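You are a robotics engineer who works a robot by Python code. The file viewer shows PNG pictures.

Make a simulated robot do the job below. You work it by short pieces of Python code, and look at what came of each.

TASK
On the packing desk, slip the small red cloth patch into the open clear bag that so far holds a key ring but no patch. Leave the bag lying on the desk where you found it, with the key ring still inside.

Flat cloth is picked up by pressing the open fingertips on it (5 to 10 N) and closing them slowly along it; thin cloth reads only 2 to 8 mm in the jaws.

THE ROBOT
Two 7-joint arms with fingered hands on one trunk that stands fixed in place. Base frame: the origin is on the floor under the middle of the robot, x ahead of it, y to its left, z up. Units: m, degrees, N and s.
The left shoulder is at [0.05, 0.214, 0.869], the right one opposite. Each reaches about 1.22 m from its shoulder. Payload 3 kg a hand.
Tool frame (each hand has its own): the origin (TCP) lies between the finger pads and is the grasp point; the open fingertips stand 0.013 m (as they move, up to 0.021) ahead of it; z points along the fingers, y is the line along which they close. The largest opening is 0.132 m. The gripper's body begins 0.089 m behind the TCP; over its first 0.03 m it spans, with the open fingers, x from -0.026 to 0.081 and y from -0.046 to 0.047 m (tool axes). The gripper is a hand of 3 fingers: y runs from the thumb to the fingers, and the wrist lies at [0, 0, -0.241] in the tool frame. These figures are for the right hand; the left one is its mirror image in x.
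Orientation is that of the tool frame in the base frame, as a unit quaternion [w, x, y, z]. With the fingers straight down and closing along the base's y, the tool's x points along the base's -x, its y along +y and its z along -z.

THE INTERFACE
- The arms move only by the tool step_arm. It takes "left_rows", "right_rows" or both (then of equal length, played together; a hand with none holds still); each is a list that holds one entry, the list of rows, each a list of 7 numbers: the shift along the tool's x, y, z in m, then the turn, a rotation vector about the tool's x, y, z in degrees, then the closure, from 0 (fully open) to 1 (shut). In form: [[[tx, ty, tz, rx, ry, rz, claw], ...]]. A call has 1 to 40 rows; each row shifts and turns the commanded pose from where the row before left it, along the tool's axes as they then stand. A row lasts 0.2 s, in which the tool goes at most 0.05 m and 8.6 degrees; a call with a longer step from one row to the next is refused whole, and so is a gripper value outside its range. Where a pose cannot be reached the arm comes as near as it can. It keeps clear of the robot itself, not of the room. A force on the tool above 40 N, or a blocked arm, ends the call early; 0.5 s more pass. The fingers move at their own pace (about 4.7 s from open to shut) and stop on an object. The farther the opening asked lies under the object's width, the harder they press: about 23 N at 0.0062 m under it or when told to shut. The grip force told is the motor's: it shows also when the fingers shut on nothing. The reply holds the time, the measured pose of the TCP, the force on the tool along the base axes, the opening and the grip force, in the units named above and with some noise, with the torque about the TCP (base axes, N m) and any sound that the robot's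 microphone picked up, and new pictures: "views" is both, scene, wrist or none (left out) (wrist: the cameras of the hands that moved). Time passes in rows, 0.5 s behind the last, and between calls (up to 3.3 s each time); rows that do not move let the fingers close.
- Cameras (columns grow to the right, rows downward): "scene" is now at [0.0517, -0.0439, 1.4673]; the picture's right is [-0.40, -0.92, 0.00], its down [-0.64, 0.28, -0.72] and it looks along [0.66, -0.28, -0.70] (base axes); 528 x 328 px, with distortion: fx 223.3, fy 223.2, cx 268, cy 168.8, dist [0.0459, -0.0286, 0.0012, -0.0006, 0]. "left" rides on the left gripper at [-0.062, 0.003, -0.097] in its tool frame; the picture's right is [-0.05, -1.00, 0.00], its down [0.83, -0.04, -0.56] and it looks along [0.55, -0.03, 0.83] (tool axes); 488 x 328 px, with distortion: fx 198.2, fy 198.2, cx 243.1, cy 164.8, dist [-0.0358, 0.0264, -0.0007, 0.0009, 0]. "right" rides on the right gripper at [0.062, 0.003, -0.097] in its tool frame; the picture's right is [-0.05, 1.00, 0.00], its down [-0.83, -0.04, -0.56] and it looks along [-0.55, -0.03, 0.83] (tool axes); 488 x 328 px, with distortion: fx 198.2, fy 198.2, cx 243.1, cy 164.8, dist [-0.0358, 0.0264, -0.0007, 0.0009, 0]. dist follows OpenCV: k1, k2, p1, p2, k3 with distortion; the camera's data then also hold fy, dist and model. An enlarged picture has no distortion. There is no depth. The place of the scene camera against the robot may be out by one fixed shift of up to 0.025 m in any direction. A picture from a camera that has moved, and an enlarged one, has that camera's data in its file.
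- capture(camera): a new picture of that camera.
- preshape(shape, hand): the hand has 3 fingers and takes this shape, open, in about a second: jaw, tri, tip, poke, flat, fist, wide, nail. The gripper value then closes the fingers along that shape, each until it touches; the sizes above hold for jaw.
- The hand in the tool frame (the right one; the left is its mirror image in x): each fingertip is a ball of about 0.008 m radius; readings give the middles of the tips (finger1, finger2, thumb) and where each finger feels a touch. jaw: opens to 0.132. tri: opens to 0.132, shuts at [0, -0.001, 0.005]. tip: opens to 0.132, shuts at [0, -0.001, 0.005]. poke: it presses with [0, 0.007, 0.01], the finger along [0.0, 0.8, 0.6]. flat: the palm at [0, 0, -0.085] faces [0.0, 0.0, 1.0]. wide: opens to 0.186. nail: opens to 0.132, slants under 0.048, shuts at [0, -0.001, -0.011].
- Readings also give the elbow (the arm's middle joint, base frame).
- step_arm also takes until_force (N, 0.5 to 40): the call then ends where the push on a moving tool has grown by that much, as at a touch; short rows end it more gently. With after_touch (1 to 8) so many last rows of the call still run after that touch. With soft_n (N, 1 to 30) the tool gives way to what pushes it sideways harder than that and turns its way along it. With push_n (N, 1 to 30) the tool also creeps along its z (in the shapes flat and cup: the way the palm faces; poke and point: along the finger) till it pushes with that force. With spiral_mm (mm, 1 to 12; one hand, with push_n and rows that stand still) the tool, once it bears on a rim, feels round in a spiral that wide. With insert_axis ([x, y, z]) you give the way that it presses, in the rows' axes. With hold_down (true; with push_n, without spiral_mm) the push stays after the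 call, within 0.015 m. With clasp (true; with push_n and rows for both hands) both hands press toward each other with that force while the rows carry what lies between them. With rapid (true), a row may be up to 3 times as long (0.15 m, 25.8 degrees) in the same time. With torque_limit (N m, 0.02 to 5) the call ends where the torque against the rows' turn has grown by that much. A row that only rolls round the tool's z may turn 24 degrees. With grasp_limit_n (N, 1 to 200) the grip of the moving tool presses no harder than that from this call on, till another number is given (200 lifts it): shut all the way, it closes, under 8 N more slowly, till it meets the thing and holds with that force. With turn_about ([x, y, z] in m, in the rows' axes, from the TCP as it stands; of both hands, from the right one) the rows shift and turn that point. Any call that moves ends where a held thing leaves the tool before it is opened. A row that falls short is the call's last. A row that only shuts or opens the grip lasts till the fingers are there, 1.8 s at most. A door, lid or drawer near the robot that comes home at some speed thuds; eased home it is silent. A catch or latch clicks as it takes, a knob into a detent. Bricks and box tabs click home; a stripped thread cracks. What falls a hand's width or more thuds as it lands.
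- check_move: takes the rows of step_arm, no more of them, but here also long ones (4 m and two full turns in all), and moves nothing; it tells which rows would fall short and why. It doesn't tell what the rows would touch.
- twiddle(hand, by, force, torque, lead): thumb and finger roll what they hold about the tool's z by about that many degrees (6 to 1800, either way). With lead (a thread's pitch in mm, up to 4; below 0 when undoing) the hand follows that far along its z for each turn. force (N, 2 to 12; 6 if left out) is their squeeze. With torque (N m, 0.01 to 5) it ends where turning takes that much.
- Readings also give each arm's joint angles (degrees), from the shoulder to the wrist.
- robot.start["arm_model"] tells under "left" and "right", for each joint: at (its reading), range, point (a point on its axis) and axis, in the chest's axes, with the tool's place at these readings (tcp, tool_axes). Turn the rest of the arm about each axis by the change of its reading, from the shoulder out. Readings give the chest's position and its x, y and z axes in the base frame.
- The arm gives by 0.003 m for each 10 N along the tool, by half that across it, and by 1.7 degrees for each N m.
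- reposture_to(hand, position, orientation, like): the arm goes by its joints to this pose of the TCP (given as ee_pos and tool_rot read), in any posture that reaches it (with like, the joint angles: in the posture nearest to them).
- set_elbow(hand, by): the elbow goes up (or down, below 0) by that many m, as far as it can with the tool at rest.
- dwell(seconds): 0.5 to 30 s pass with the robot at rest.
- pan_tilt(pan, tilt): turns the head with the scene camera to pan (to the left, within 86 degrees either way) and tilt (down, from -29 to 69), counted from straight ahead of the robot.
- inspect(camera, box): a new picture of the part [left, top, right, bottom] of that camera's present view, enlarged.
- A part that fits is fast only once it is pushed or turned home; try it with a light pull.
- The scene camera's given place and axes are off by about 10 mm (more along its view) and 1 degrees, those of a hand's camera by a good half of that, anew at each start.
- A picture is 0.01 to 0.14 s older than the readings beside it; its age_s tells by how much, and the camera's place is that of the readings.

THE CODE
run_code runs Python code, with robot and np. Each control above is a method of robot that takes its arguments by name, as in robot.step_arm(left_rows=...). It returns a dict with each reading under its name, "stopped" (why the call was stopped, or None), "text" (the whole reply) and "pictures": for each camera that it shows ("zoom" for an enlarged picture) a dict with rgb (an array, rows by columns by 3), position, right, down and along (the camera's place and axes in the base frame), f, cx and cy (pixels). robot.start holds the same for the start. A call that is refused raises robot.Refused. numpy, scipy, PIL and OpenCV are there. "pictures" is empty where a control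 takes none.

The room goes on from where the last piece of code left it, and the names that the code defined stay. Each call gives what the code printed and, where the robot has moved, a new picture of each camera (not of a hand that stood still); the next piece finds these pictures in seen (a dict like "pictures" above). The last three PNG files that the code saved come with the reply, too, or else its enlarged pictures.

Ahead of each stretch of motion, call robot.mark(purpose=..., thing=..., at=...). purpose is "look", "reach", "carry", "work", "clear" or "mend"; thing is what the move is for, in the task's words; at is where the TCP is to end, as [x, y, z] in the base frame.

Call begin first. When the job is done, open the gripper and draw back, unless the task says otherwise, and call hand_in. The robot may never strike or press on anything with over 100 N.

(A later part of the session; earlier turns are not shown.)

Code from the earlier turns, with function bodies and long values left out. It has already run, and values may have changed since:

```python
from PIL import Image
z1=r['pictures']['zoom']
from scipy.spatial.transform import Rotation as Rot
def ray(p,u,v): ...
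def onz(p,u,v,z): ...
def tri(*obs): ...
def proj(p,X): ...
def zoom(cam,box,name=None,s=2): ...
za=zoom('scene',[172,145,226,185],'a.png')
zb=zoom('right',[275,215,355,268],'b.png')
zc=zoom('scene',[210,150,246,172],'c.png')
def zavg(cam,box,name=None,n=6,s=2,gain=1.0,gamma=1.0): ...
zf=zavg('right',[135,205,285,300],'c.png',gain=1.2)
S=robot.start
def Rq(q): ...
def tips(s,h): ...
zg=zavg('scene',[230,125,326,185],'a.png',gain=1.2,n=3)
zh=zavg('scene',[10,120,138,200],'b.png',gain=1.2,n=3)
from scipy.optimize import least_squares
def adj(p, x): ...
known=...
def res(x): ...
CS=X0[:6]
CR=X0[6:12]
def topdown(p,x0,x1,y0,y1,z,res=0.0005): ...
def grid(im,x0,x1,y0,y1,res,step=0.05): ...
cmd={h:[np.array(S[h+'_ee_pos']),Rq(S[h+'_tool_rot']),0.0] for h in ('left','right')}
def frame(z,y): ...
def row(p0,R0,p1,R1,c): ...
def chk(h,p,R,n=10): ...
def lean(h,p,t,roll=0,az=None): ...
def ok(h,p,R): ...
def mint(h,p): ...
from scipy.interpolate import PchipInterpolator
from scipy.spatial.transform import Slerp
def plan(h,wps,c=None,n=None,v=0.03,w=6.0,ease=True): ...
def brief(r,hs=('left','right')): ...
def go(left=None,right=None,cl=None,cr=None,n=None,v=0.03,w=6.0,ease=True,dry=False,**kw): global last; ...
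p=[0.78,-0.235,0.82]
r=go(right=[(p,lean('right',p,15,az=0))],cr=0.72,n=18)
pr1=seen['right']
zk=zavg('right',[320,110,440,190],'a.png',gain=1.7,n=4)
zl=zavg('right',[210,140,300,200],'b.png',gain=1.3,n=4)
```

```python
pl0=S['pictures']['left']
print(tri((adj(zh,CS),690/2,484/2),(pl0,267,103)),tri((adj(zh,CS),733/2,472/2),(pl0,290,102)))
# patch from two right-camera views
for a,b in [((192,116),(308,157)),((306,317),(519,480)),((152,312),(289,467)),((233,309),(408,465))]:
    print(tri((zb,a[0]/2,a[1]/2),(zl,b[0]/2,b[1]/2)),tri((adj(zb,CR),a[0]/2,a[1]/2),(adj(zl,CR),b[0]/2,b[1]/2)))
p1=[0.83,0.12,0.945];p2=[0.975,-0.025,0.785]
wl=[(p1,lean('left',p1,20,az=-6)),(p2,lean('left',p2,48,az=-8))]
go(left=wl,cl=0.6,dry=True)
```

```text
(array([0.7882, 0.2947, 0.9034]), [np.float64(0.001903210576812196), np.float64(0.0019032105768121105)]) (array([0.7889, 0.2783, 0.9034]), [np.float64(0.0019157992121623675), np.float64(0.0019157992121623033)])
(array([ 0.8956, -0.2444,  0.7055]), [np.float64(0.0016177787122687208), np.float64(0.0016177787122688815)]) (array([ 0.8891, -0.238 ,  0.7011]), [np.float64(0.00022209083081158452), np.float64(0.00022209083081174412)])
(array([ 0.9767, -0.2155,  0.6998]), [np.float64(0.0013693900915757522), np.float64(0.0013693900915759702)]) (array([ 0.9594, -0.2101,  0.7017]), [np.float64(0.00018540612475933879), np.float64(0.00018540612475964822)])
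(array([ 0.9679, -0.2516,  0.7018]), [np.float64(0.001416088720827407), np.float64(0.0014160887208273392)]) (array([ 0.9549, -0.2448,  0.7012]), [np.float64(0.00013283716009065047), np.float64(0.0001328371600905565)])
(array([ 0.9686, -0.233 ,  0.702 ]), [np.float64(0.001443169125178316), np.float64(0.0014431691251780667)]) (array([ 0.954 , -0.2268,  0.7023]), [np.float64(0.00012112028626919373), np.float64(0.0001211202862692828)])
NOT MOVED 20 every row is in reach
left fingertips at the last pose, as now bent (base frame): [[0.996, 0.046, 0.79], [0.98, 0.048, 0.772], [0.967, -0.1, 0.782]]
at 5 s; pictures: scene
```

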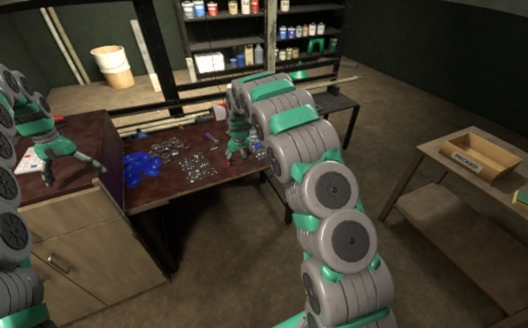

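```python
robot.mark(purpose='reach',thing='open clear bag',at=p2)
r=go(left=wl,cl=0.6)
pl1=seen.get('left')
pl1=robot.capture(camera='left')['pictures']['left']
zm=zavg('left',[140,70,350,210],'a.png',gain=1.6,n=4)
```

```text
t 9.5 stopped: None
left [0.9731, -0.0265, 0.7853] F [0.1, 0.1, -1.3] w 0.0473 ff 0.1 J [1.0, 25.3, -13.0, 9.8, -24.2, 6.3, 128.7]
  tips [[-0.0123, 0.031, 0.005], [0.0121, 0.0312, 0.0057], [0.0002, -0.0323, 0.0038]] 
  world [[0.9893, 0.0025, 0.7909], [0.9737, 0.0049, 0.7724], [0.9712, -0.0589, 0.7828]]
  left joints allow a turn about the tool's z of : [300.0, -90.0]
at 9 s; pictures: scene, left, a.png
```

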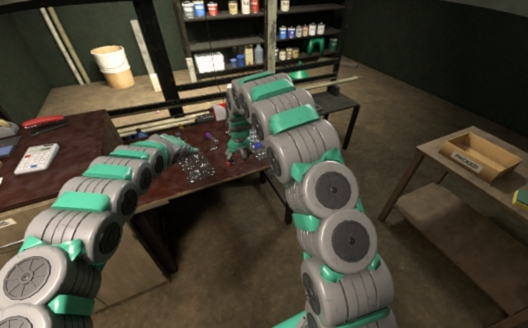

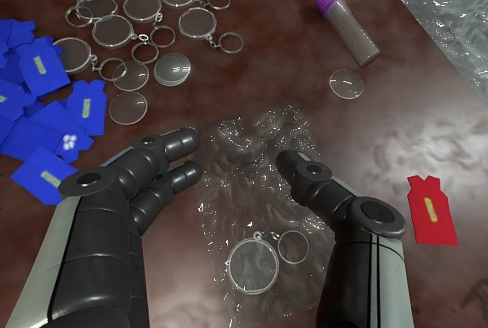

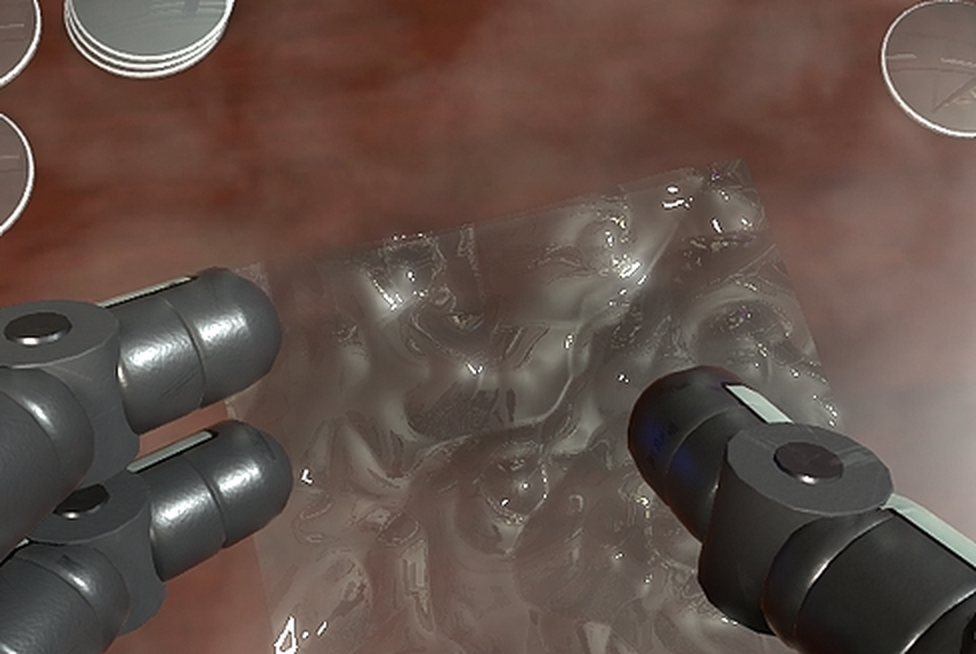

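```python
def zc_(cam,box,name,n=8,lo=None,hi=None,rot=0):
    z=zavg(cam,box,n=n); a=z['rgb'].astype(float)
    lo=np.percentile(a,2) if lo is None else lo; hi=np.percentile(a,98) if hi is None else hi
    im=Image.fromarray(np.clip((a-lo)/(hi-lo)*255,0,255).astype(np.uint8)).rotate(rot)
    im.resize((im.width*2,im.height*2),Image.LANCZOS).save(name); return z
zn=zc_('left',[235,90,315,144],'a.png')
zo=zc_('left',[180,100,260,154],'b.png')
zp=zc_('left',[195,205,365,325],'c.png')
```

```text
at 9 s; pictures: a.png, b.png, c.png
```

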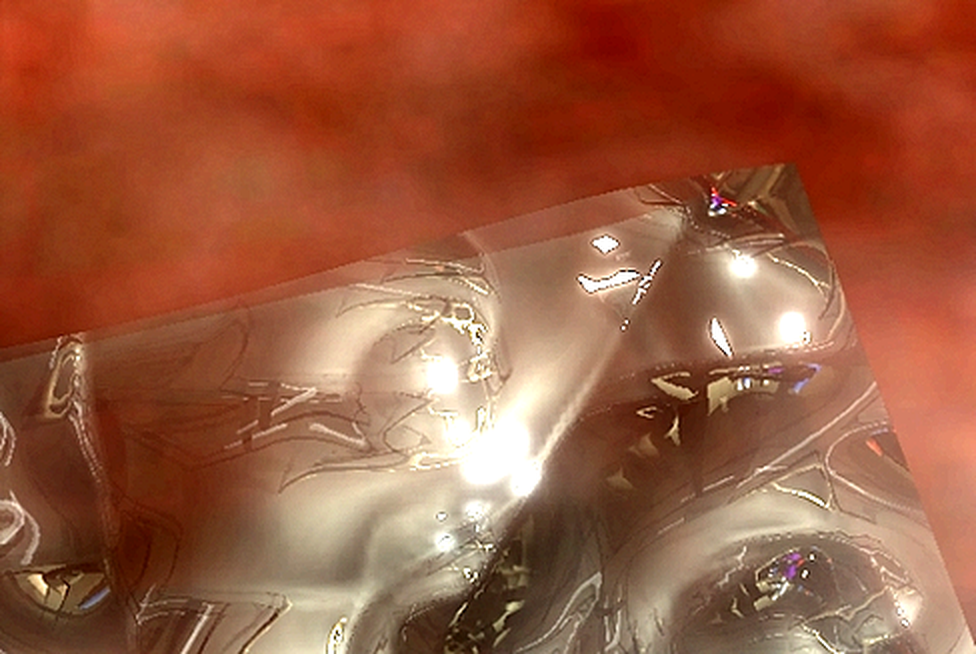

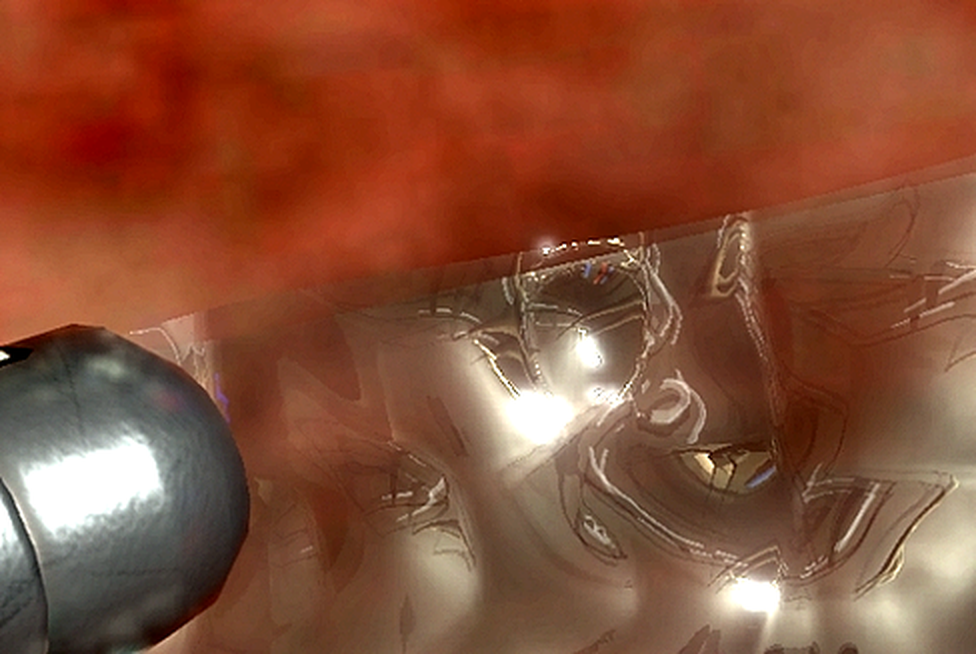

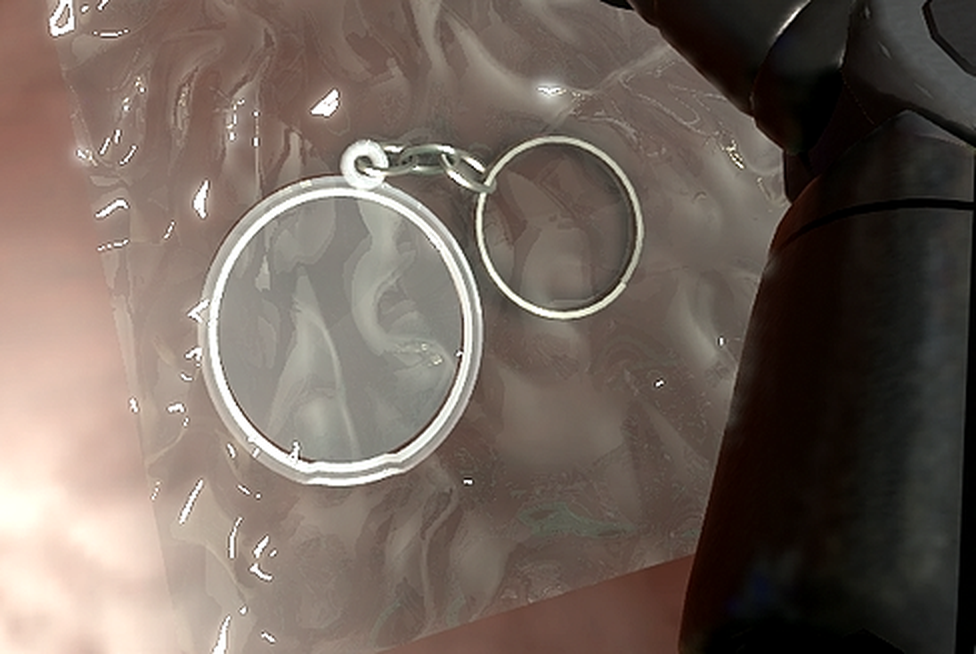

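```python
def toolray(p,st,h,u,v):
    o,d=ray(p,u,v);R=Rq(st[h+'_tool_rot']);return R.inv().apply(o-np.array(st[h+'_ee_pos'])),R.inv().apply(d)
st1=last
zq=zavg('left',[380,165,488,255],'a.png',gain=1.3,n=3)
zr=zavg('left',[90,40,390,240],'b.png',gain=1.3,n=3)
for nm,u,v,x in [('thumb tip',289,162,0),('thumb d',314,168,-0.011),('thumb m',377,212,-0.012),('f1 tip',188,139,-0.012),('f1 d',148,141,-0.022),('f1 m',90,179,-0.023),('f2 tip',191,171,0.012)]:
    o,d=toolray(pl1,st1,'left',u,v);print('L',nm,o+d*(x-o[0])/d[0])
for nm,u,v,x in [('thumb tip',189,168,0),('thumb d',155,177,0.011),('thumb m',62,228,0.012),('f1 tip',275,145,0.0113),('f1 d',315,145,0.022),('f1 m',377,192,0.023),('f2 tip',273,180,-0.0116)]:
    o,d=toolray(adj(pr1,CR),st1,'right',u,v);print('R',nm,o+d*(x-o[0])/d[0])
zs=zavg('scene',[130,105,270,190],'c.png',gain=1.3,n=3)
```

```text
L thumb tip [-0.     -0.0265  0.0007]
L thumb d [-0.011  -0.0321 -0.0209]
L thumb m [-0.012  -0.0462 -0.0486]
L f1 tip [-0.012   0.0313  0.0004]
L f1 d [-0.022   0.0418 -0.0226]
L f1 m [-0.023   0.0479 -0.0504]
L f2 tip [0.012  0.0326 0.0038]
R thumb tip [ 0.     -0.0274  0.0049]
R thumb d [ 0.011  -0.0361 -0.0184]
R thumb m [ 0.012  -0.0573 -0.0484]
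R f1 tip [0.0113 0.0239 0.0091]
R f1 d [ 0.022   0.039  -0.0124]
R f1 m [ 0.023   0.0481 -0.0463]
R f2 tip [-0.0116  0.0233  0.0058]
at 9 s; pictures: a.png, b.png, c.png
```

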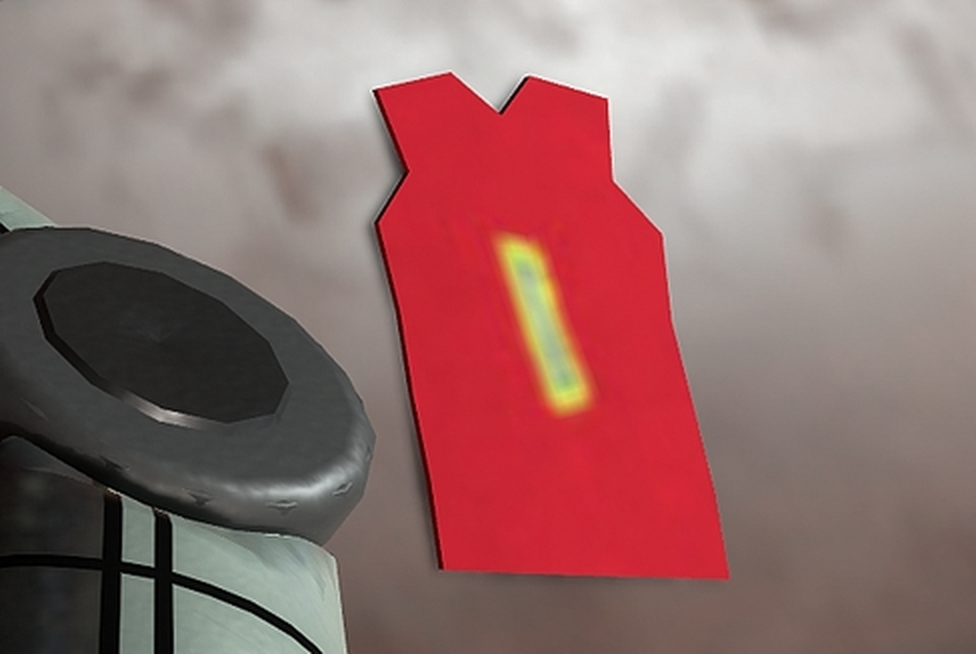

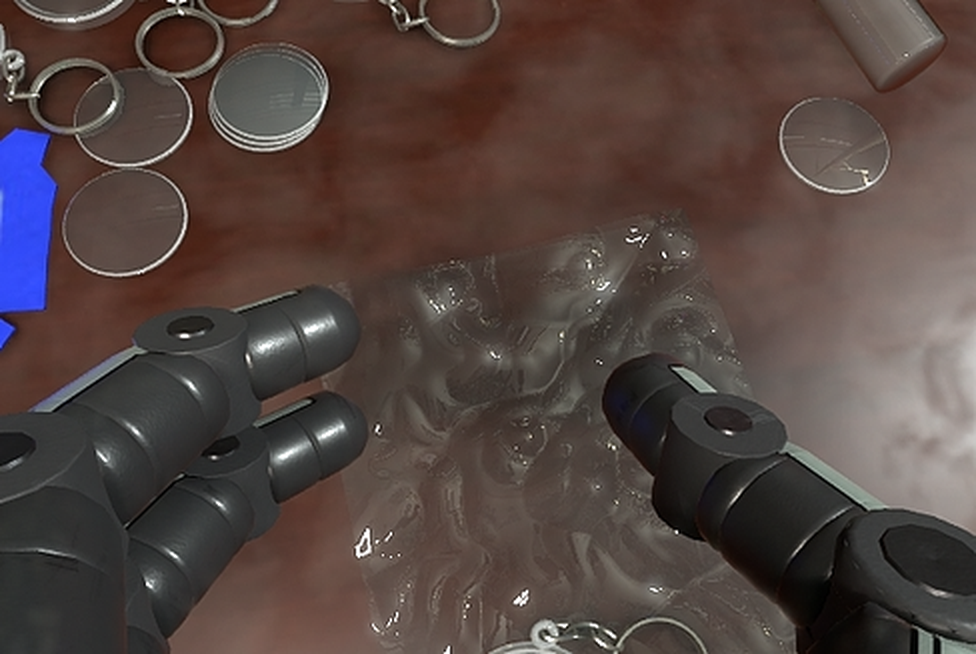

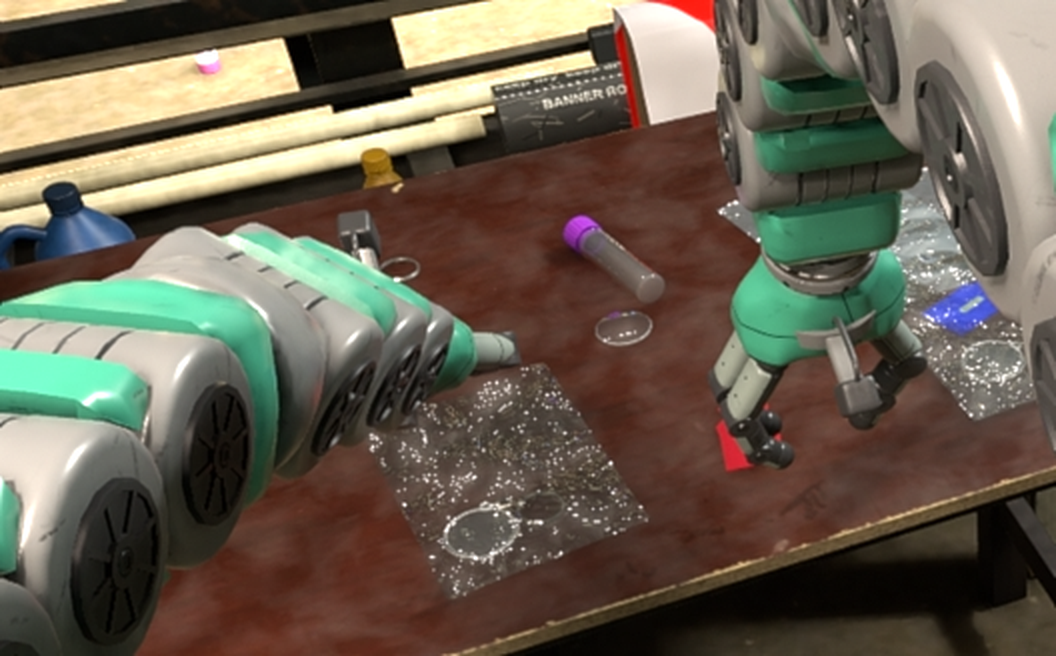

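```python
def H(z,c,u,v): return (z,c,u/2,v/2)
PTS={
'p_br':([H(zc,0,720,443),H(zb,1,192,116),H(zl,1,308,157),H(zq,2,730,579)],0.002),
'p_bl':([H(zc,0,494,484),H(zb,1,380,123),H(zq,2,443,570)],0.002),
'p_tl':([H(zc,0,460,243),H(zb,1,306,317),H(zl,1,519,480),H(zq,2,376,90)],0.002),
'p_tr':([H(zc,0,652,212),H(zb,1,152,312),H(zl,1,289,467),H(zq,2,608,99)],0.002),
'p_n':([H(zc,0,556,237),H(zb,1,233,309),H(zl,1,408,465),H(zq,2,502,113)],0.002),
'b_nr':([H(za,0,812,455),H(zb,1,703,20)],0.002),
'b_nl':([H(za,0,385,625),H(zk,1,976-50,654-566)],0.002),
'b_fl':([H(za,0,190,258)],0.002),
'b_fr':([H(za,0,590,115),H(zb,1,708,545),H(zn,2,793,163)],0.002),
'lens':([H(za,0,758,42),H(zb,1,436,594),H(zr,2,834,145)],0.002),
'disc':([H(za,0,453,483),H(zk,1,976-437,654-302),H(zp,2,341,330)],0.006),
'lens2':([(z1,0,51,165),H(zr,2,125,222)],0.002),
'ring':([H(za,0,580,428),H(zp,2,560,228)],0.003),
'ring2':([(z1,0,166,89),(pl1,2,231.5,42.5)],0.002),
'o1':([H(zg,0,320,213),H(zf,1,602,336)],0.002),'o2':([H(zg,0,351,295),H(zf,1,607,240)],0.005),'o3':([H(zg,0,324,380),H(zf,1,680,146)],0.001),'o4':([H(zg,0,826,326),H(zf,1,20,83)],0.0)}
kn=[(p,0,X,o,0.002) for p,X,o in known]
tl=tips(st1,'left')
kn+=[(zm,2,tl[0],np.array([222,328])/2,0.008),(zm,2,tl[1],np.array([240,472])/2,0.008),(zm,2,tl[2],np.array([692,430])/2,0.012)]
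names=list(PTS)
def res(x):
    out=[]
    for p,c,X,o,s in kn: out+=list((proj(adj(p,x[6*c:6*c+6]),X)-o)/p['f']/s)
    for i,nm in enumerate(names):
        X=np.r_[x[19+2*i:21+2*i],x[18]+PTS[nm][1]]
        for p,c,u,v in PTS[nm][0]: out+=list((proj(adj(p,x[6*c:6*c+6]),X)-[u,v])/p['f']/(0.001,0.002,0.003)[c])
    out+=list(x[:3]/0.015)+list(x[3:6]/0.015)+list(x[6:9]/0.004)+list(x[9:12]/0.008)+list(x[12:15]/0.004)+list(x[15:18]/0.008)
    return np.array(out)
x0=np.r_[CS,CR,np.zeros(6),0.7,np.concatenate([onz(adj(PTS[n][0][0][0],CS),*PTS[n][0][0][2:],0.7)[:2] for n in names])]
sol=least_squares(res,x0);X1=sol.x
CS,CR,CL,ZD=X1[:6],X1[6:12],X1[12:18],X1[18]
print(CS,CR,CL,ZD,np.round(sol.fun,1))
W={n:X1[19+2*i:21+2*i] for i,n in enumerate(names)};print(W)
print('lower lip',[onz(adj(zn,CL),u/2,v/2,ZD+0.001) for u,v in [(660,211),(500,251),(300,294),(50,350)]],[onz(adj(zo,CL),u/2,v/2,ZD+0.001) for u,v in [(700,232),(400,300)]])
```

```text
[ 0.0128  0.0062 -0.0231  0.0237  0.0044 -0.0059] [ 0.0059 -0.0037  0.0038  0.0035 -0.0002 -0.0112] [ 0.0035 -0.0013 -0.0048  0.0028 -0.0012 -0.0037] 0.6995928166379068 [ 0.3  0.   1.3 -0.2 -0.9  0.4 -0.2  0.5  0.7 -0.2 -1.1 -0.2 -0.2 -0.7
 -0.3  0.4  0.4  0.4  0.8 -0.3  0.3  0.4  0.   0.  -0.3  0.2  0.6 -0.5
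  0.7  0.2  0.1  0.1  0.3 -0.1  0.5  0.3  0.4 -0.1  0.5 -0.2  0.3 -0.2
  0.4  0.4  0.2  0.2  0.2  0.2  0.8 -0.2 -0.  -0.  -0.3 -0.5 -0.8 -0.1
 -0.6 -0.2 -0.5 -0.5 -2.1  1.7 -1.2 -0.5 -0.   0.   0.5  1.1 -1.  -1.5
 -0.7 -0.8  0.2 -0.4  1.1  0.8  0.5  0.2  0.5 -0.7  1.3  1.1  1.   0.1
 -0.1 -0.3  0.   0.1  0.6  0.1 -0.3 -0.   0.1 -0.2 -0.1  0.1  0.   0.2
 -0.   0.1 -0.4 -0.1 -0.3 -0.2 -0.9 -0.1 -0.8 -0.4 -0.4 -0.1 -0.3 -0.1
  0.9  0.4 -1.5  1.6  0.3 -0.4  1.5 -0.9  1.   0.4 -0.  -1.4  0.9 -0.3
 -1.2  0.4 -0.1 -0.5]
{'p_br': array([ 0.8917, -0.2376]), 'p_bl': array([ 0.8973, -0.1977]), 'p_tl': array([ 0.9629, -0.2094]), 'p_tr': array([ 0.9581, -0.2443]), 'p_n': array([ 0.9578, -0.2267]), 'b_nr': array([ 0.8705, -0.1358]), 'b_nl': array([ 0.8462, -0.0027]), 'b_fl': array([1.0381, 0.0261]), 'b_fr': array([ 1.0599, -0.1075]), 'lens': array([ 1.081 , -0.1693]), 'disc': array([ 0.8963, -0.0344]), 'lens2': array([1.0687, 0.0853]), 'ring': array([ 0.9078, -0.0743]), 'ring2': array([ 1.1499, -0.0363]), 'o1': array([ 1.0074, -0.419 ]), 'o2': array([ 0.9336, -0.4062]), 'o3': array([ 0.8819, -0.3701]), 'o4': array([ 0.8235, -0.6198])}
lower lip [array([ 1.0558, -0.0947,  0.7006]), array([ 1.0528, -0.0788,  0.7006]), array([ 1.0499, -0.0594,  0.7006]), array([ 1.046 , -0.0356,  0.7006])] [array([ 1.0458, -0.034 ,  0.7006]), array([ 1.0413, -0.0062,  0.7006])]
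at 9 s; pictures: none, as the robot has not moved
```

```python
def ppose(h,M,az,ln,f,t,bank=0):
    # camera on top; thumb (t) and lower finger (f) level; M = middle between them
    f=np.array(f,float);t=np.array(t,float);d=(f-t)/np.linalg.norm(f-t)
    zt=np.array([0,0,1.]);zt-=d*(zt@d);zt/=np.linalg.norm(zt)
    T=frame(zt,d)
    a=np.radians(az);l=np.radians(ln);sg=1 if h=='left' else -1
    Wd=frame([np.sin(l)*np.cos(a),np.sin(l)*np.sin(a),-np.cos(l)],sg*np.array([-np.sin(a),np.cos(a),0]))
    R=Wd*Rot.from_euler('z',bank,degrees=True)*T.inv()
    return np.array(M)-R.apply((f+t)/2),R
fo,to=[0.012,0.029,0.0055],[0,-0.030,0.004]
fs,ts=[0.012,0.007,0.005],[0,-0.008,0.004]
def minlean(h,M,az,f,t,bank=0):
    for l in range(30,92,2):
        if ok(h,*ppose(h,M,az,l,f,t,bank)): return l
for x in (1.02,1.03):
    print(x,[(az,minlean('left',[x,-0.044,0.708],az,fo,to),minlean('left',[x,-0.044,0.708],az,fs,ts)) for az in (-10,-5,0,5,9.5)])
for M,az in (([0.89,-0.2,0.78],-85),([0.92,-0.19,0.78],-75),([0.88,-0.17,0.78],-90),([0.86,-0.17,0.78],-100),([0.86,-0.17,0.78],-70)):
    print(M,az,[(l,ok('left',*ppose('left',M,az,l,fs,ts))) for l in (45,55,65,75)])
frs,trs=[-0.0115,0.007,0.005],[0,-0.008,0.004]
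def okr(p,R):
    # via the roll in the allowed direction
    p0,R0,c=cmd['right'];pm=np.array([0.8,-0.3,0.82]);Rm=R0*Rot.from_euler('z',120,degrees=True)
    rows=[row(p0,R0,pm,Rm,c)];rv=(Rm.inv()*R).as_rotvec()
    ps=[(pm+(np.array(p)-pm)*t,Rm*Rot.from_rotvec(rv*t)) for t in np.linspace(0,1,7)]
    rows+=[row(*ps[i],*ps[i+1],c) for i in range(6)]
    return robot.check_move(right_rows=[rows])['text'].split('\n')[0]
for M,az in (([0.91,-0.22,0.71],-8),([0.88,-0.26,0.72],90),([0.88,-0.17,0.72],90),([0.86,-0.26,0.72],80),([0.87,-0.17,0.72],80),([0.90,-0.17,0.72],80)):
    print(M,az,okr(*ppose('right',M,az,52,frs,trs)))
```

```text
1.02 [(-10, 44, 44), (-5, 46, 46), (0, 46, 48), (5, 50, 52), (9.5, 54, 56)]
1.03 [(-10, 48, 48), (-5, 48, 50), (0, 50, 52), (5, 54, 56), (9.5, 58, 62)]
[0.89, -0.2, 0.78] -85 [(45, False), (55, False), (65, False), (75, False)]
[0.92, -0.19, 0.78] -75 [(45, False), (55, True), (65, True), (75, True)]
[0.88, -0.17, 0.78] -90 [(45, False), (55, False), (65, False), (75, False)]
[0.86, -0.17, 0.78] -100 [(45, False), (55, False), (65, False), (75, False)]
[0.86, -0.17, 0.78] -70 [(45, True), (55, True), (65, True), (75, True)]
[0.91, -0.22, 0.71] -8 every row is in reach
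[0.88, -0.26, 0.72] 90 right hand would fall short: row 7 (row 7: the arm can't take that pose from this posture; short by 0.022 m and 13.0 degrees; no clear posture reaches the last pose from here; it does with the tool turned by [-2.0, -9.0, -12.0] degrees about the base axes)
[0.88, -0.17, 0.72] 90 right hand would fall short: row 7 (row 7: the arm can't take that pose from this posture; short by 0.018 m and 8.0 degrees; no clear posture reaches the last pose from here; it does with the tool turned by [9.0, -8.0, -9.0] degrees about the base axes)
[0.86, -0.26, 0.72] 80 every row is in reach
[0.87, -0.17, 0.72] 80 every row is in reach
[0.9, -0.17, 0.72] 80 right hand would fall short: row 7 (row 7: the arm can't take that pose from this posture; short by 0.005 m and 2.0 degrees; no clear posture reaches the last pose from here; it does with the tool turned by [8.0, -9.0, -9.0] degrees about the base axes)
at 9 s; pictures: scene
```

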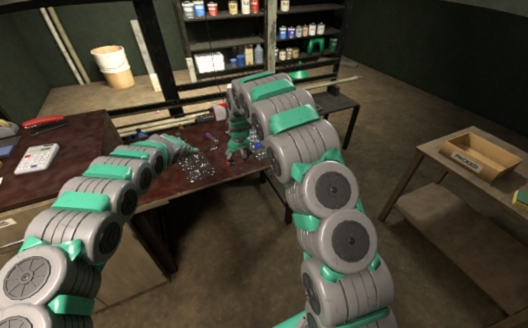

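```python
MB=np.array([1.028,-0.044,0.708]);AZ,LN=0,53
fo,to=[0.012,0.0273,0.0055],[0,-0.0285,0.004]
P=ppose('left',MB+[0,0,0.018],AZ,LN,fo,to)
robot.mark(purpose='reach',thing='top lip of the open clear bag',at=[float(v) for v in ppose('left',MB,AZ,LN,fo,to)[0]])
r=go(left=[P],cl=0.655,v=0.015)
print(P[0],(Rq(r['left_tool_rot'])*P[1].inv()).as_rotvec(degrees=True))
z=zavg('left',[120,70,370,240],'a.png',gain=1.6,n=3)
```

```text
t 11.6 stopped: None
left [1.0282, -0.0463, 0.7332] F [1.6, 0.3, -0.5] w 0.0457 ff 0.2 J [-8.3, 33.6, -8.3, -0.1, -40.4, 12.2, 125.5]
  tips [[-0.0123, 0.031, 0.005], [0.0121, 0.0312, 0.0057], [0.0002, -0.0323, 0.0038]] 
  world [[1.0428, -0.0184, 0.7453], [1.0288, -0.0131, 0.726], [1.0277, -0.0777, 0.7249]]
  left joints allow a turn about the tool's z of : [290.0, -50.0]
[ 1.0278 -0.0448  0.7336] [-0.1158  0.1753  0.0503]
at 12 s; pictures: scene, left, a.png
```

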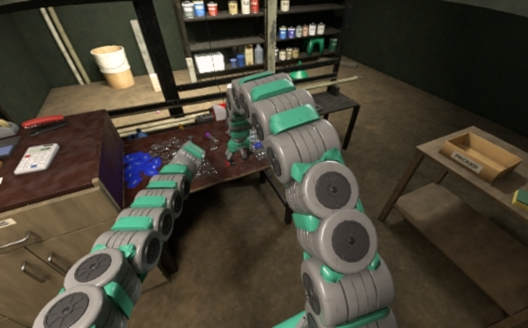

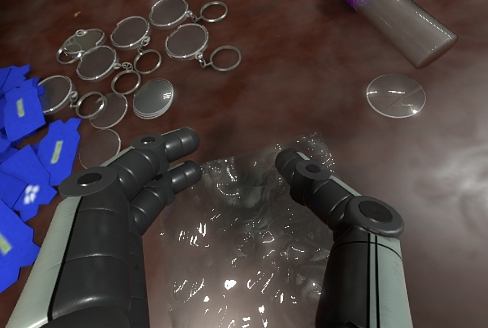

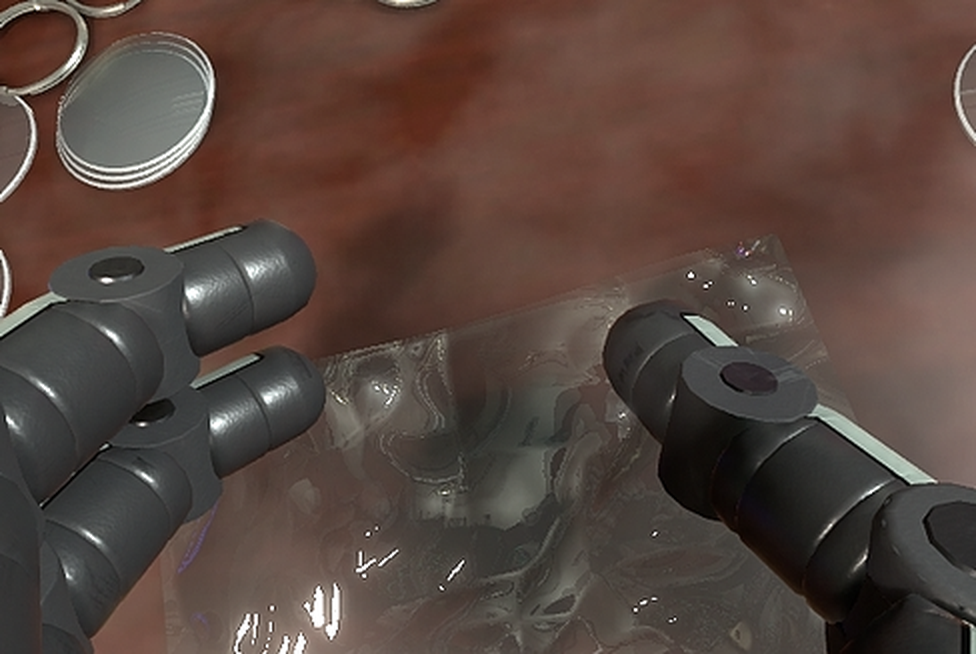

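```python
def run(h,seq,**kw):
    # seq: list of (p,R,c), one row each
    global last
    p0,R0,c0=cmd[h];rows=[]
    for p,R,c in seq: rows.append(row(p0,R0,p,R,c));p0,R0,c0=np.array(p),R,c
    t=robot.check_move(**{h+'_rows':[rows]})['text']
    if 'fall short' in t: print('NOT MOVED',t);return None
    r=robot.step_arm(**{h+'_rows':[rows]},**kw);last=r
    cmd[h]=[np.array(r[h+'_ee_pos']),Rq(r[h+'_tool_rot']),c0] if (r['stopped'] or 'push_n' in kw) else [p0,R0,c0]
    brief(r,[h]);return r
fo,to=[0.012,0.0275,0.0055],[0,-0.0285,0.004]
seq=[(*ppose('left',MB+[0,0,dz],AZ,LN,fo,to),0.71) for dz in (0.014,0.010,0.007,0.005,0.0035,0.002,0.001,0,-0.001,-0.002,-0.003,-0.004)]
r=run('left',seq,until_force=4)
print(r['text'])
z=zavg('left',[120,70,370,240],'a.png',gain=1.6,n=3)
```

```text
t 13.8 stopped: stopped in row 9 (left hand): the force on the tool changed by as much as was asked; the commanded pose now lies on the row's line, as far along as the tool got
left [1.028, -0.0468, 0.7194] F [0.5, 0.3, 0.5] w 0.0382 ff 0.0 J [-12.7, 33.6, -5.3, 0.4, -39.8, 11.2, 125.7]
  tips [[-0.012, 0.0267, 0.0053], [0.0121, 0.0267, 0.0046], [0.0005, -0.0286, 0.0034]] 
  world [[1.0423, -0.0231, 0.7303], [1.0274, -0.0181, 0.712], [1.0273, -0.0746, 0.7118]]
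  left_touch : [None, None, [0.0051, -0.0302, 0.0144]]
  left joints allow a turn about the tool's z of : [290.0, -60.0]
  stopped in row 9 (left hand) : the force on the tool changed by as much as was asked; the commanded pose now lies on the row's line, as far along as the tool got
clock: 13.8
left_ee_pos: [1.028, -0.0468, 0.7194]
left_tool_rot: [0.441, 0.089, 0.891, 0.057]
left_force: [0.5, 0.3, 0.5]
left_torque: [0.01, -0.04, 0.02]
left_width: 0.0382
left_finger_force: 0.0
left_shape: jaw
left_fingertips: [[-0.012, 0.0267, 0.0053], [0.0121, 0.0267, 0.0046], [0.0005, -0.0286, 0.0034]]
left_touch: [-, -, [0.0051, -0.0302, 0.0144]]
left_joint angles: [-12.7, 33.6, -5.3, 0.4, -39.8, 11.2, 125.7]
left_elbow: [0.5749, 0.0331, 0.9549]
right_ee_pos: [0.7822, -0.2335, 0.8216]
right_tool_rot: [0.13, -0.001, 0.992, 0.004]
right_force: [0.3, -0.5, 0.5]
right_torque: [-0.01, 0.01, 0.02]
right_width: 0.0369
right_finger_force: 0.1
right_shape: tip
right_fingertips: [[0.0117, 0.0265, 0.0048], [-0.0114, 0.0265, 0.0044], [-0.0001, -0.0272, 0.0042]]
right_joint angles: [7.2, 16.8, -4.7, 17.6, 8.7, 14.7, -94.7]
right_elbow: [0.5101, -0.2237, 1.2494]
left joints allow a turn about the tool's z of: [290.0, -60.0]
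chest position: [0.0013, 0.0, 0.9536]
chest axes: [[1.0, 0.0, 0.0], [0.0, 1.0, 0.0], [0.0, 0.0, 1.0]]
head pan, tilt: [-23.4, 44.2]
stopped in row 9 (left hand): the force on the tool changed by as much as was asked; the commanded pose now lies on the row's line, as far along as the tool got
at 14 s; pictures: scene, left, a.png
```

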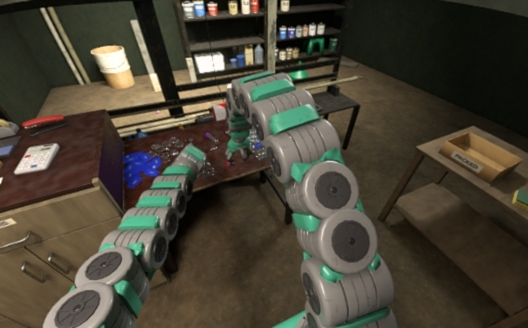

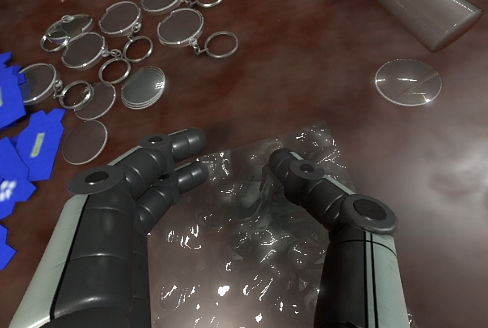

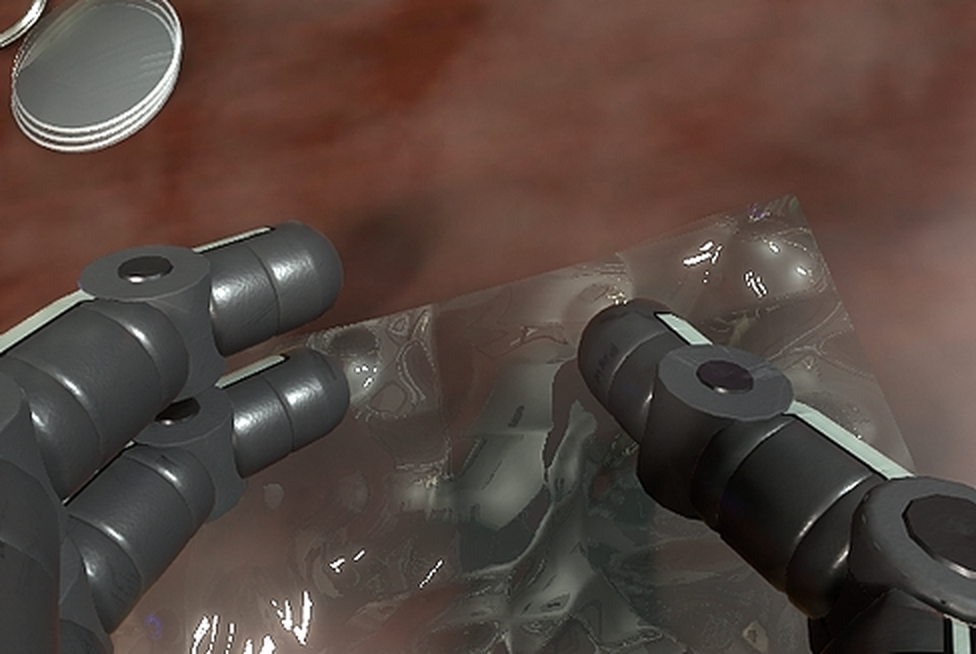

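```python
def lt(c):
    w=max(0.132*(1-c),-0.002)
    return [0.012,w/2+0.0078,0.005],[0.0007,-w/2-0.0094,0.0045]
MB=np.array([1.0275,-0.0455,0.7095])
seq=[(*ppose('left',MB+[0,0,dz],AZ,LN,*lt(0.71)),0.71) for dz in (0.001,0,0,0,0)]
r=run('left',seq)
print(r['left_torque'],cmd['left'][0])
```

```text
t 15.0 stopped: None
left [1.0264, -0.0451, 0.7173] F [0.7, -1.2, 5.0] w 0.0384 ff 0.1 J [-12.4, 33.1, -5.2, 1.4, -41.1, 10.2, 128.1]
  tips [[-0.012, 0.0267, 0.0053], [0.0121, 0.0267, 0.0046], [0.0005, -0.0286, 0.0034]] 
  world [[1.0407, -0.0213, 0.7279], [1.0259, -0.0165, 0.7095], [1.0256, -0.073, 0.7102]]
  left_mean force : [1.24, -0.82, 5.4]
  left_touch : [None, None, [0.0054, -0.0313, 0.0138]]
  right_mean force : [-0.13, 0.37, -0.08]
  left joints allow a turn about the tool's z of : [300.0, -70.0]
[-0.19, -0.03, 0.03] [ 1.0276 -0.046   0.7175]
at 15 s; pictures: scene
```

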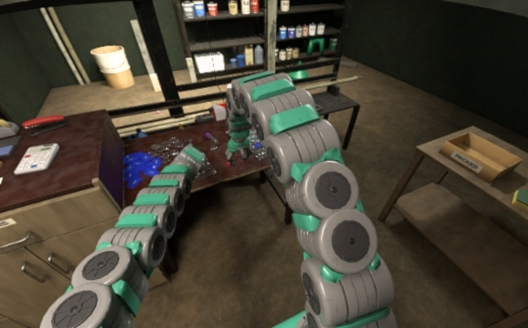

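```python
def ppose2(h,M,az,ln,f,t,dz):
    # thumb centre dz higher than the finger centre
    f=np.array(f,float);t=np.array(t,float);t2=t.copy()
    for i in range(5):
        p,R=ppose(h,M,az,ln,f,t2); t2=t+R.inv().apply([0,0,-dz])
    return ppose(h,M,az,ln,f,t2)
def lt(c):
    w=max(0.132*(1-c),-0.002)
    return [0.0121,w/2+0.0076,0.0046],[0.0004,-w/2-0.0095,0.0034]
MB=np.array([1.0275,-0.0455,0.7073]);DZ=0.0028
P=ppose2('left',MB,AZ,LN,*lt(0.71),DZ)
print(cmd['left'][0]+cmd['left'][1].apply(lt(0.71)),P[0]+P[1].apply(lt(0.71)))
r=run('left',[(*P,0.71)]*4)
print(r['left_torque'],cmd['left'][0])
```

```text
[[ 1.0271 -0.0174  0.7096]
 [ 1.0268 -0.074   0.7104]] [[ 1.0275 -0.0172  0.7073]
 [ 1.0275 -0.0738  0.7101]]
t 16.2 stopped: None
left [1.0264, -0.0439, 0.7175] F [-0.5, -1.0, 7.7] w 0.039 ff 0.1 J [-12.5, 32.8, -4.9, 2.0, -41.6, 9.5, 130.5]
  tips [[-0.012, 0.0267, 0.0053], [0.0128, 0.0265, 0.0048], [0.0005, -0.0286, 0.0034]] 
  world [[1.0405, -0.0197, 0.7275], [1.0255, -0.0156, 0.7082], [1.0258, -0.072, 0.7111]]
  left_mean force : [-0.33, -0.68, 8.25]
  left_touch : [None, [0.0162, 0.0258, 0.0132], None]
  right_mean force : [0.15, -0.01, -0.26]
  left joints allow a turn about the tool's z of : [300.0, -70.0]
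[0.2, -0.04, 0.01] [ 1.0281 -0.0456  0.7162]
at 16 s; pictures: scene
```

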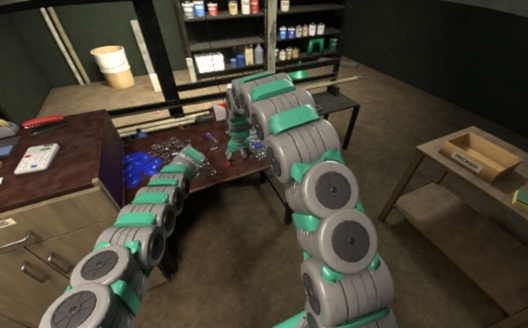

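```python
robot.mark(purpose='work',thing='top sheet of the open clear bag',at=[1.028,-0.045,0.714])
MB=np.array([1.0275,-0.0455,0.7078]);DZ=0.0015
seq=[(*ppose2('left',MB,AZ,LN,*lt(c),DZ),c) for c in (0.71,0.74,0.77,0.80,0.80,0.80,0.80)]
r=run('left',seq)
print(r['left_torque'],cmd['left'][0])
z=zavg('left',[110,70,380,250],'a.png',gain=1.8,n=3)
```

```text
t 18.2 stopped: stopped in row 5 (left hand): the held thing left the tool; the commanded pose is now the measured one
left [1.0253, -0.0452, 0.7179] F [-1.4, 0.2, 4.7] w 0.0268 ff 0.1 J [-12.4, 33.0, -5.2, 1.6, -41.7, 10.1, 126.6]
  tips [[-0.012, 0.0209, 0.0053], [0.0127, 0.0272, 0.007], [0.0003, -0.0215, 0.0036]] 
  world [[1.0393, -0.0277, 0.7281], [1.0271, -0.0157, 0.7092], [1.0252, -0.066, 0.7113]]
  left_touch : [None, None, [0.0055, -0.0238, 0.0141]]
  left joints allow a turn about the tool's z of : [290.0, -70.0]
  stopped in row 5 (left hand) : the held thing left the tool; the commanded pose is now the measured one
[-0.12, -0.04, -0.03] [ 1.0253 -0.0452  0.7179]
at 18 s; pictures: scene, left, a.png
```

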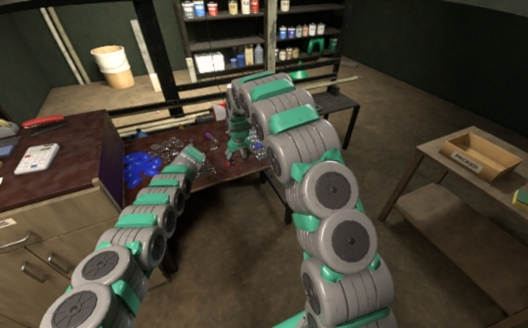

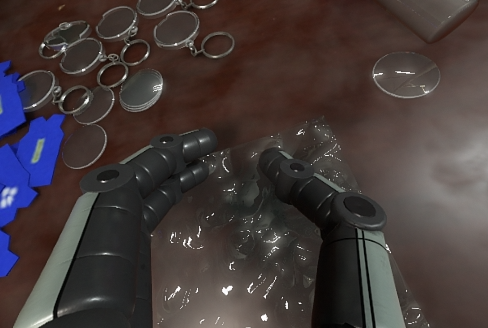

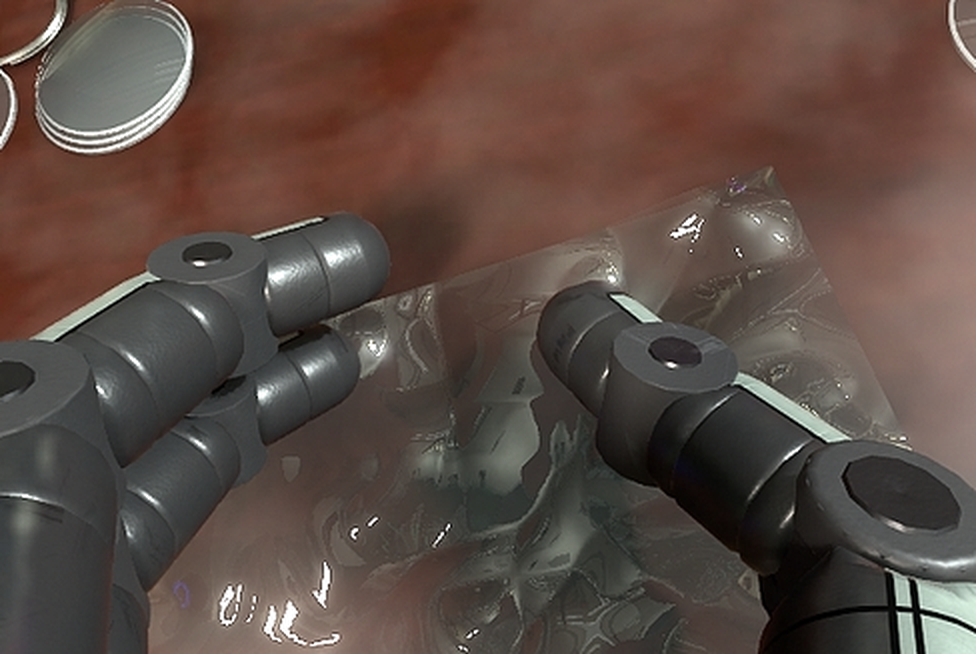

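```python
print(r['text'])
def td(p,C,name,box=(0.94,1.10,-0.14,0.06),res=0.0002,z=0.701,gain=1.8,step=0.02):
    im=topdown(adj(p,C),*box,z,res)
    Image.fromarray(grid(np.clip(im*gain,0,255).astype(np.uint8),*box,res,step)).save(name)
td(zr,CL,'a.png');z=zavg('left',[90,70,400,280],n=3);td(z,CL,'b.png')
z=zavg('scene',[165,135,235,179],'c.png',gain=1.6,n=4)
```

```text
clock: 18.2
left_ee_pos: [1.0253, -0.0452, 0.7179]
left_tool_rot: [0.445, 0.104, 0.888, 0.058]
left_force: [-1.4, 0.2, 4.7]
left_torque: [-0.12, -0.04, -0.03]
left_width: 0.0268
left_finger_force: 0.1
left_shape: jaw
left_fingertips: [[-0.012, 0.0209, 0.0053], [0.0127, 0.0272, 0.007], [0.0003, -0.0215, 0.0036]]
left_touch: [-, -, [0.0055, -0.0238, 0.0141]]
left_joint angles: [-12.4, 33.0, -5.2, 1.6, -41.7, 10.1, 126.6]
left_elbow: [0.5778, 0.0356, 0.9651]
right_ee_pos: [0.7797, -0.2333, 0.8226]
right_tool_rot: [0.13, -0.001, 0.992, 0.004]
right_force: [0.1, 0.3, 0.4]
right_torque: [0.0, -0.03, 0.01]
right_width: 0.0369
right_finger_force: 0.0
right_shape: tip
right_fingertips: [[0.0117, 0.0265, 0.0048], [-0.0114, 0.0265, 0.0044], [-0.0001, -0.0272, 0.0042]]
right_joint angles: [7.2, 16.8, -4.7, 17.6, 8.7, 14.7, -94.7]
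right_elbow: [0.5082, -0.2228, 1.2474]
left joints allow a turn about the tool's z of: [290.0, -70.0]
chest position: [0.0012, 0.0, 0.9536]
chest axes: [[1.0, 0.0001, 0.0001], [-0.0001, 1.0, 0.0], [-0.0001, 0.0, 1.0]]
head pan, tilt: [-23.4, 44.2]
stopped in row 5 (left hand): the held thing left the tool; the commanded pose is now the measured one
at 18 s; pictures: a.png, b.png, c.png
```

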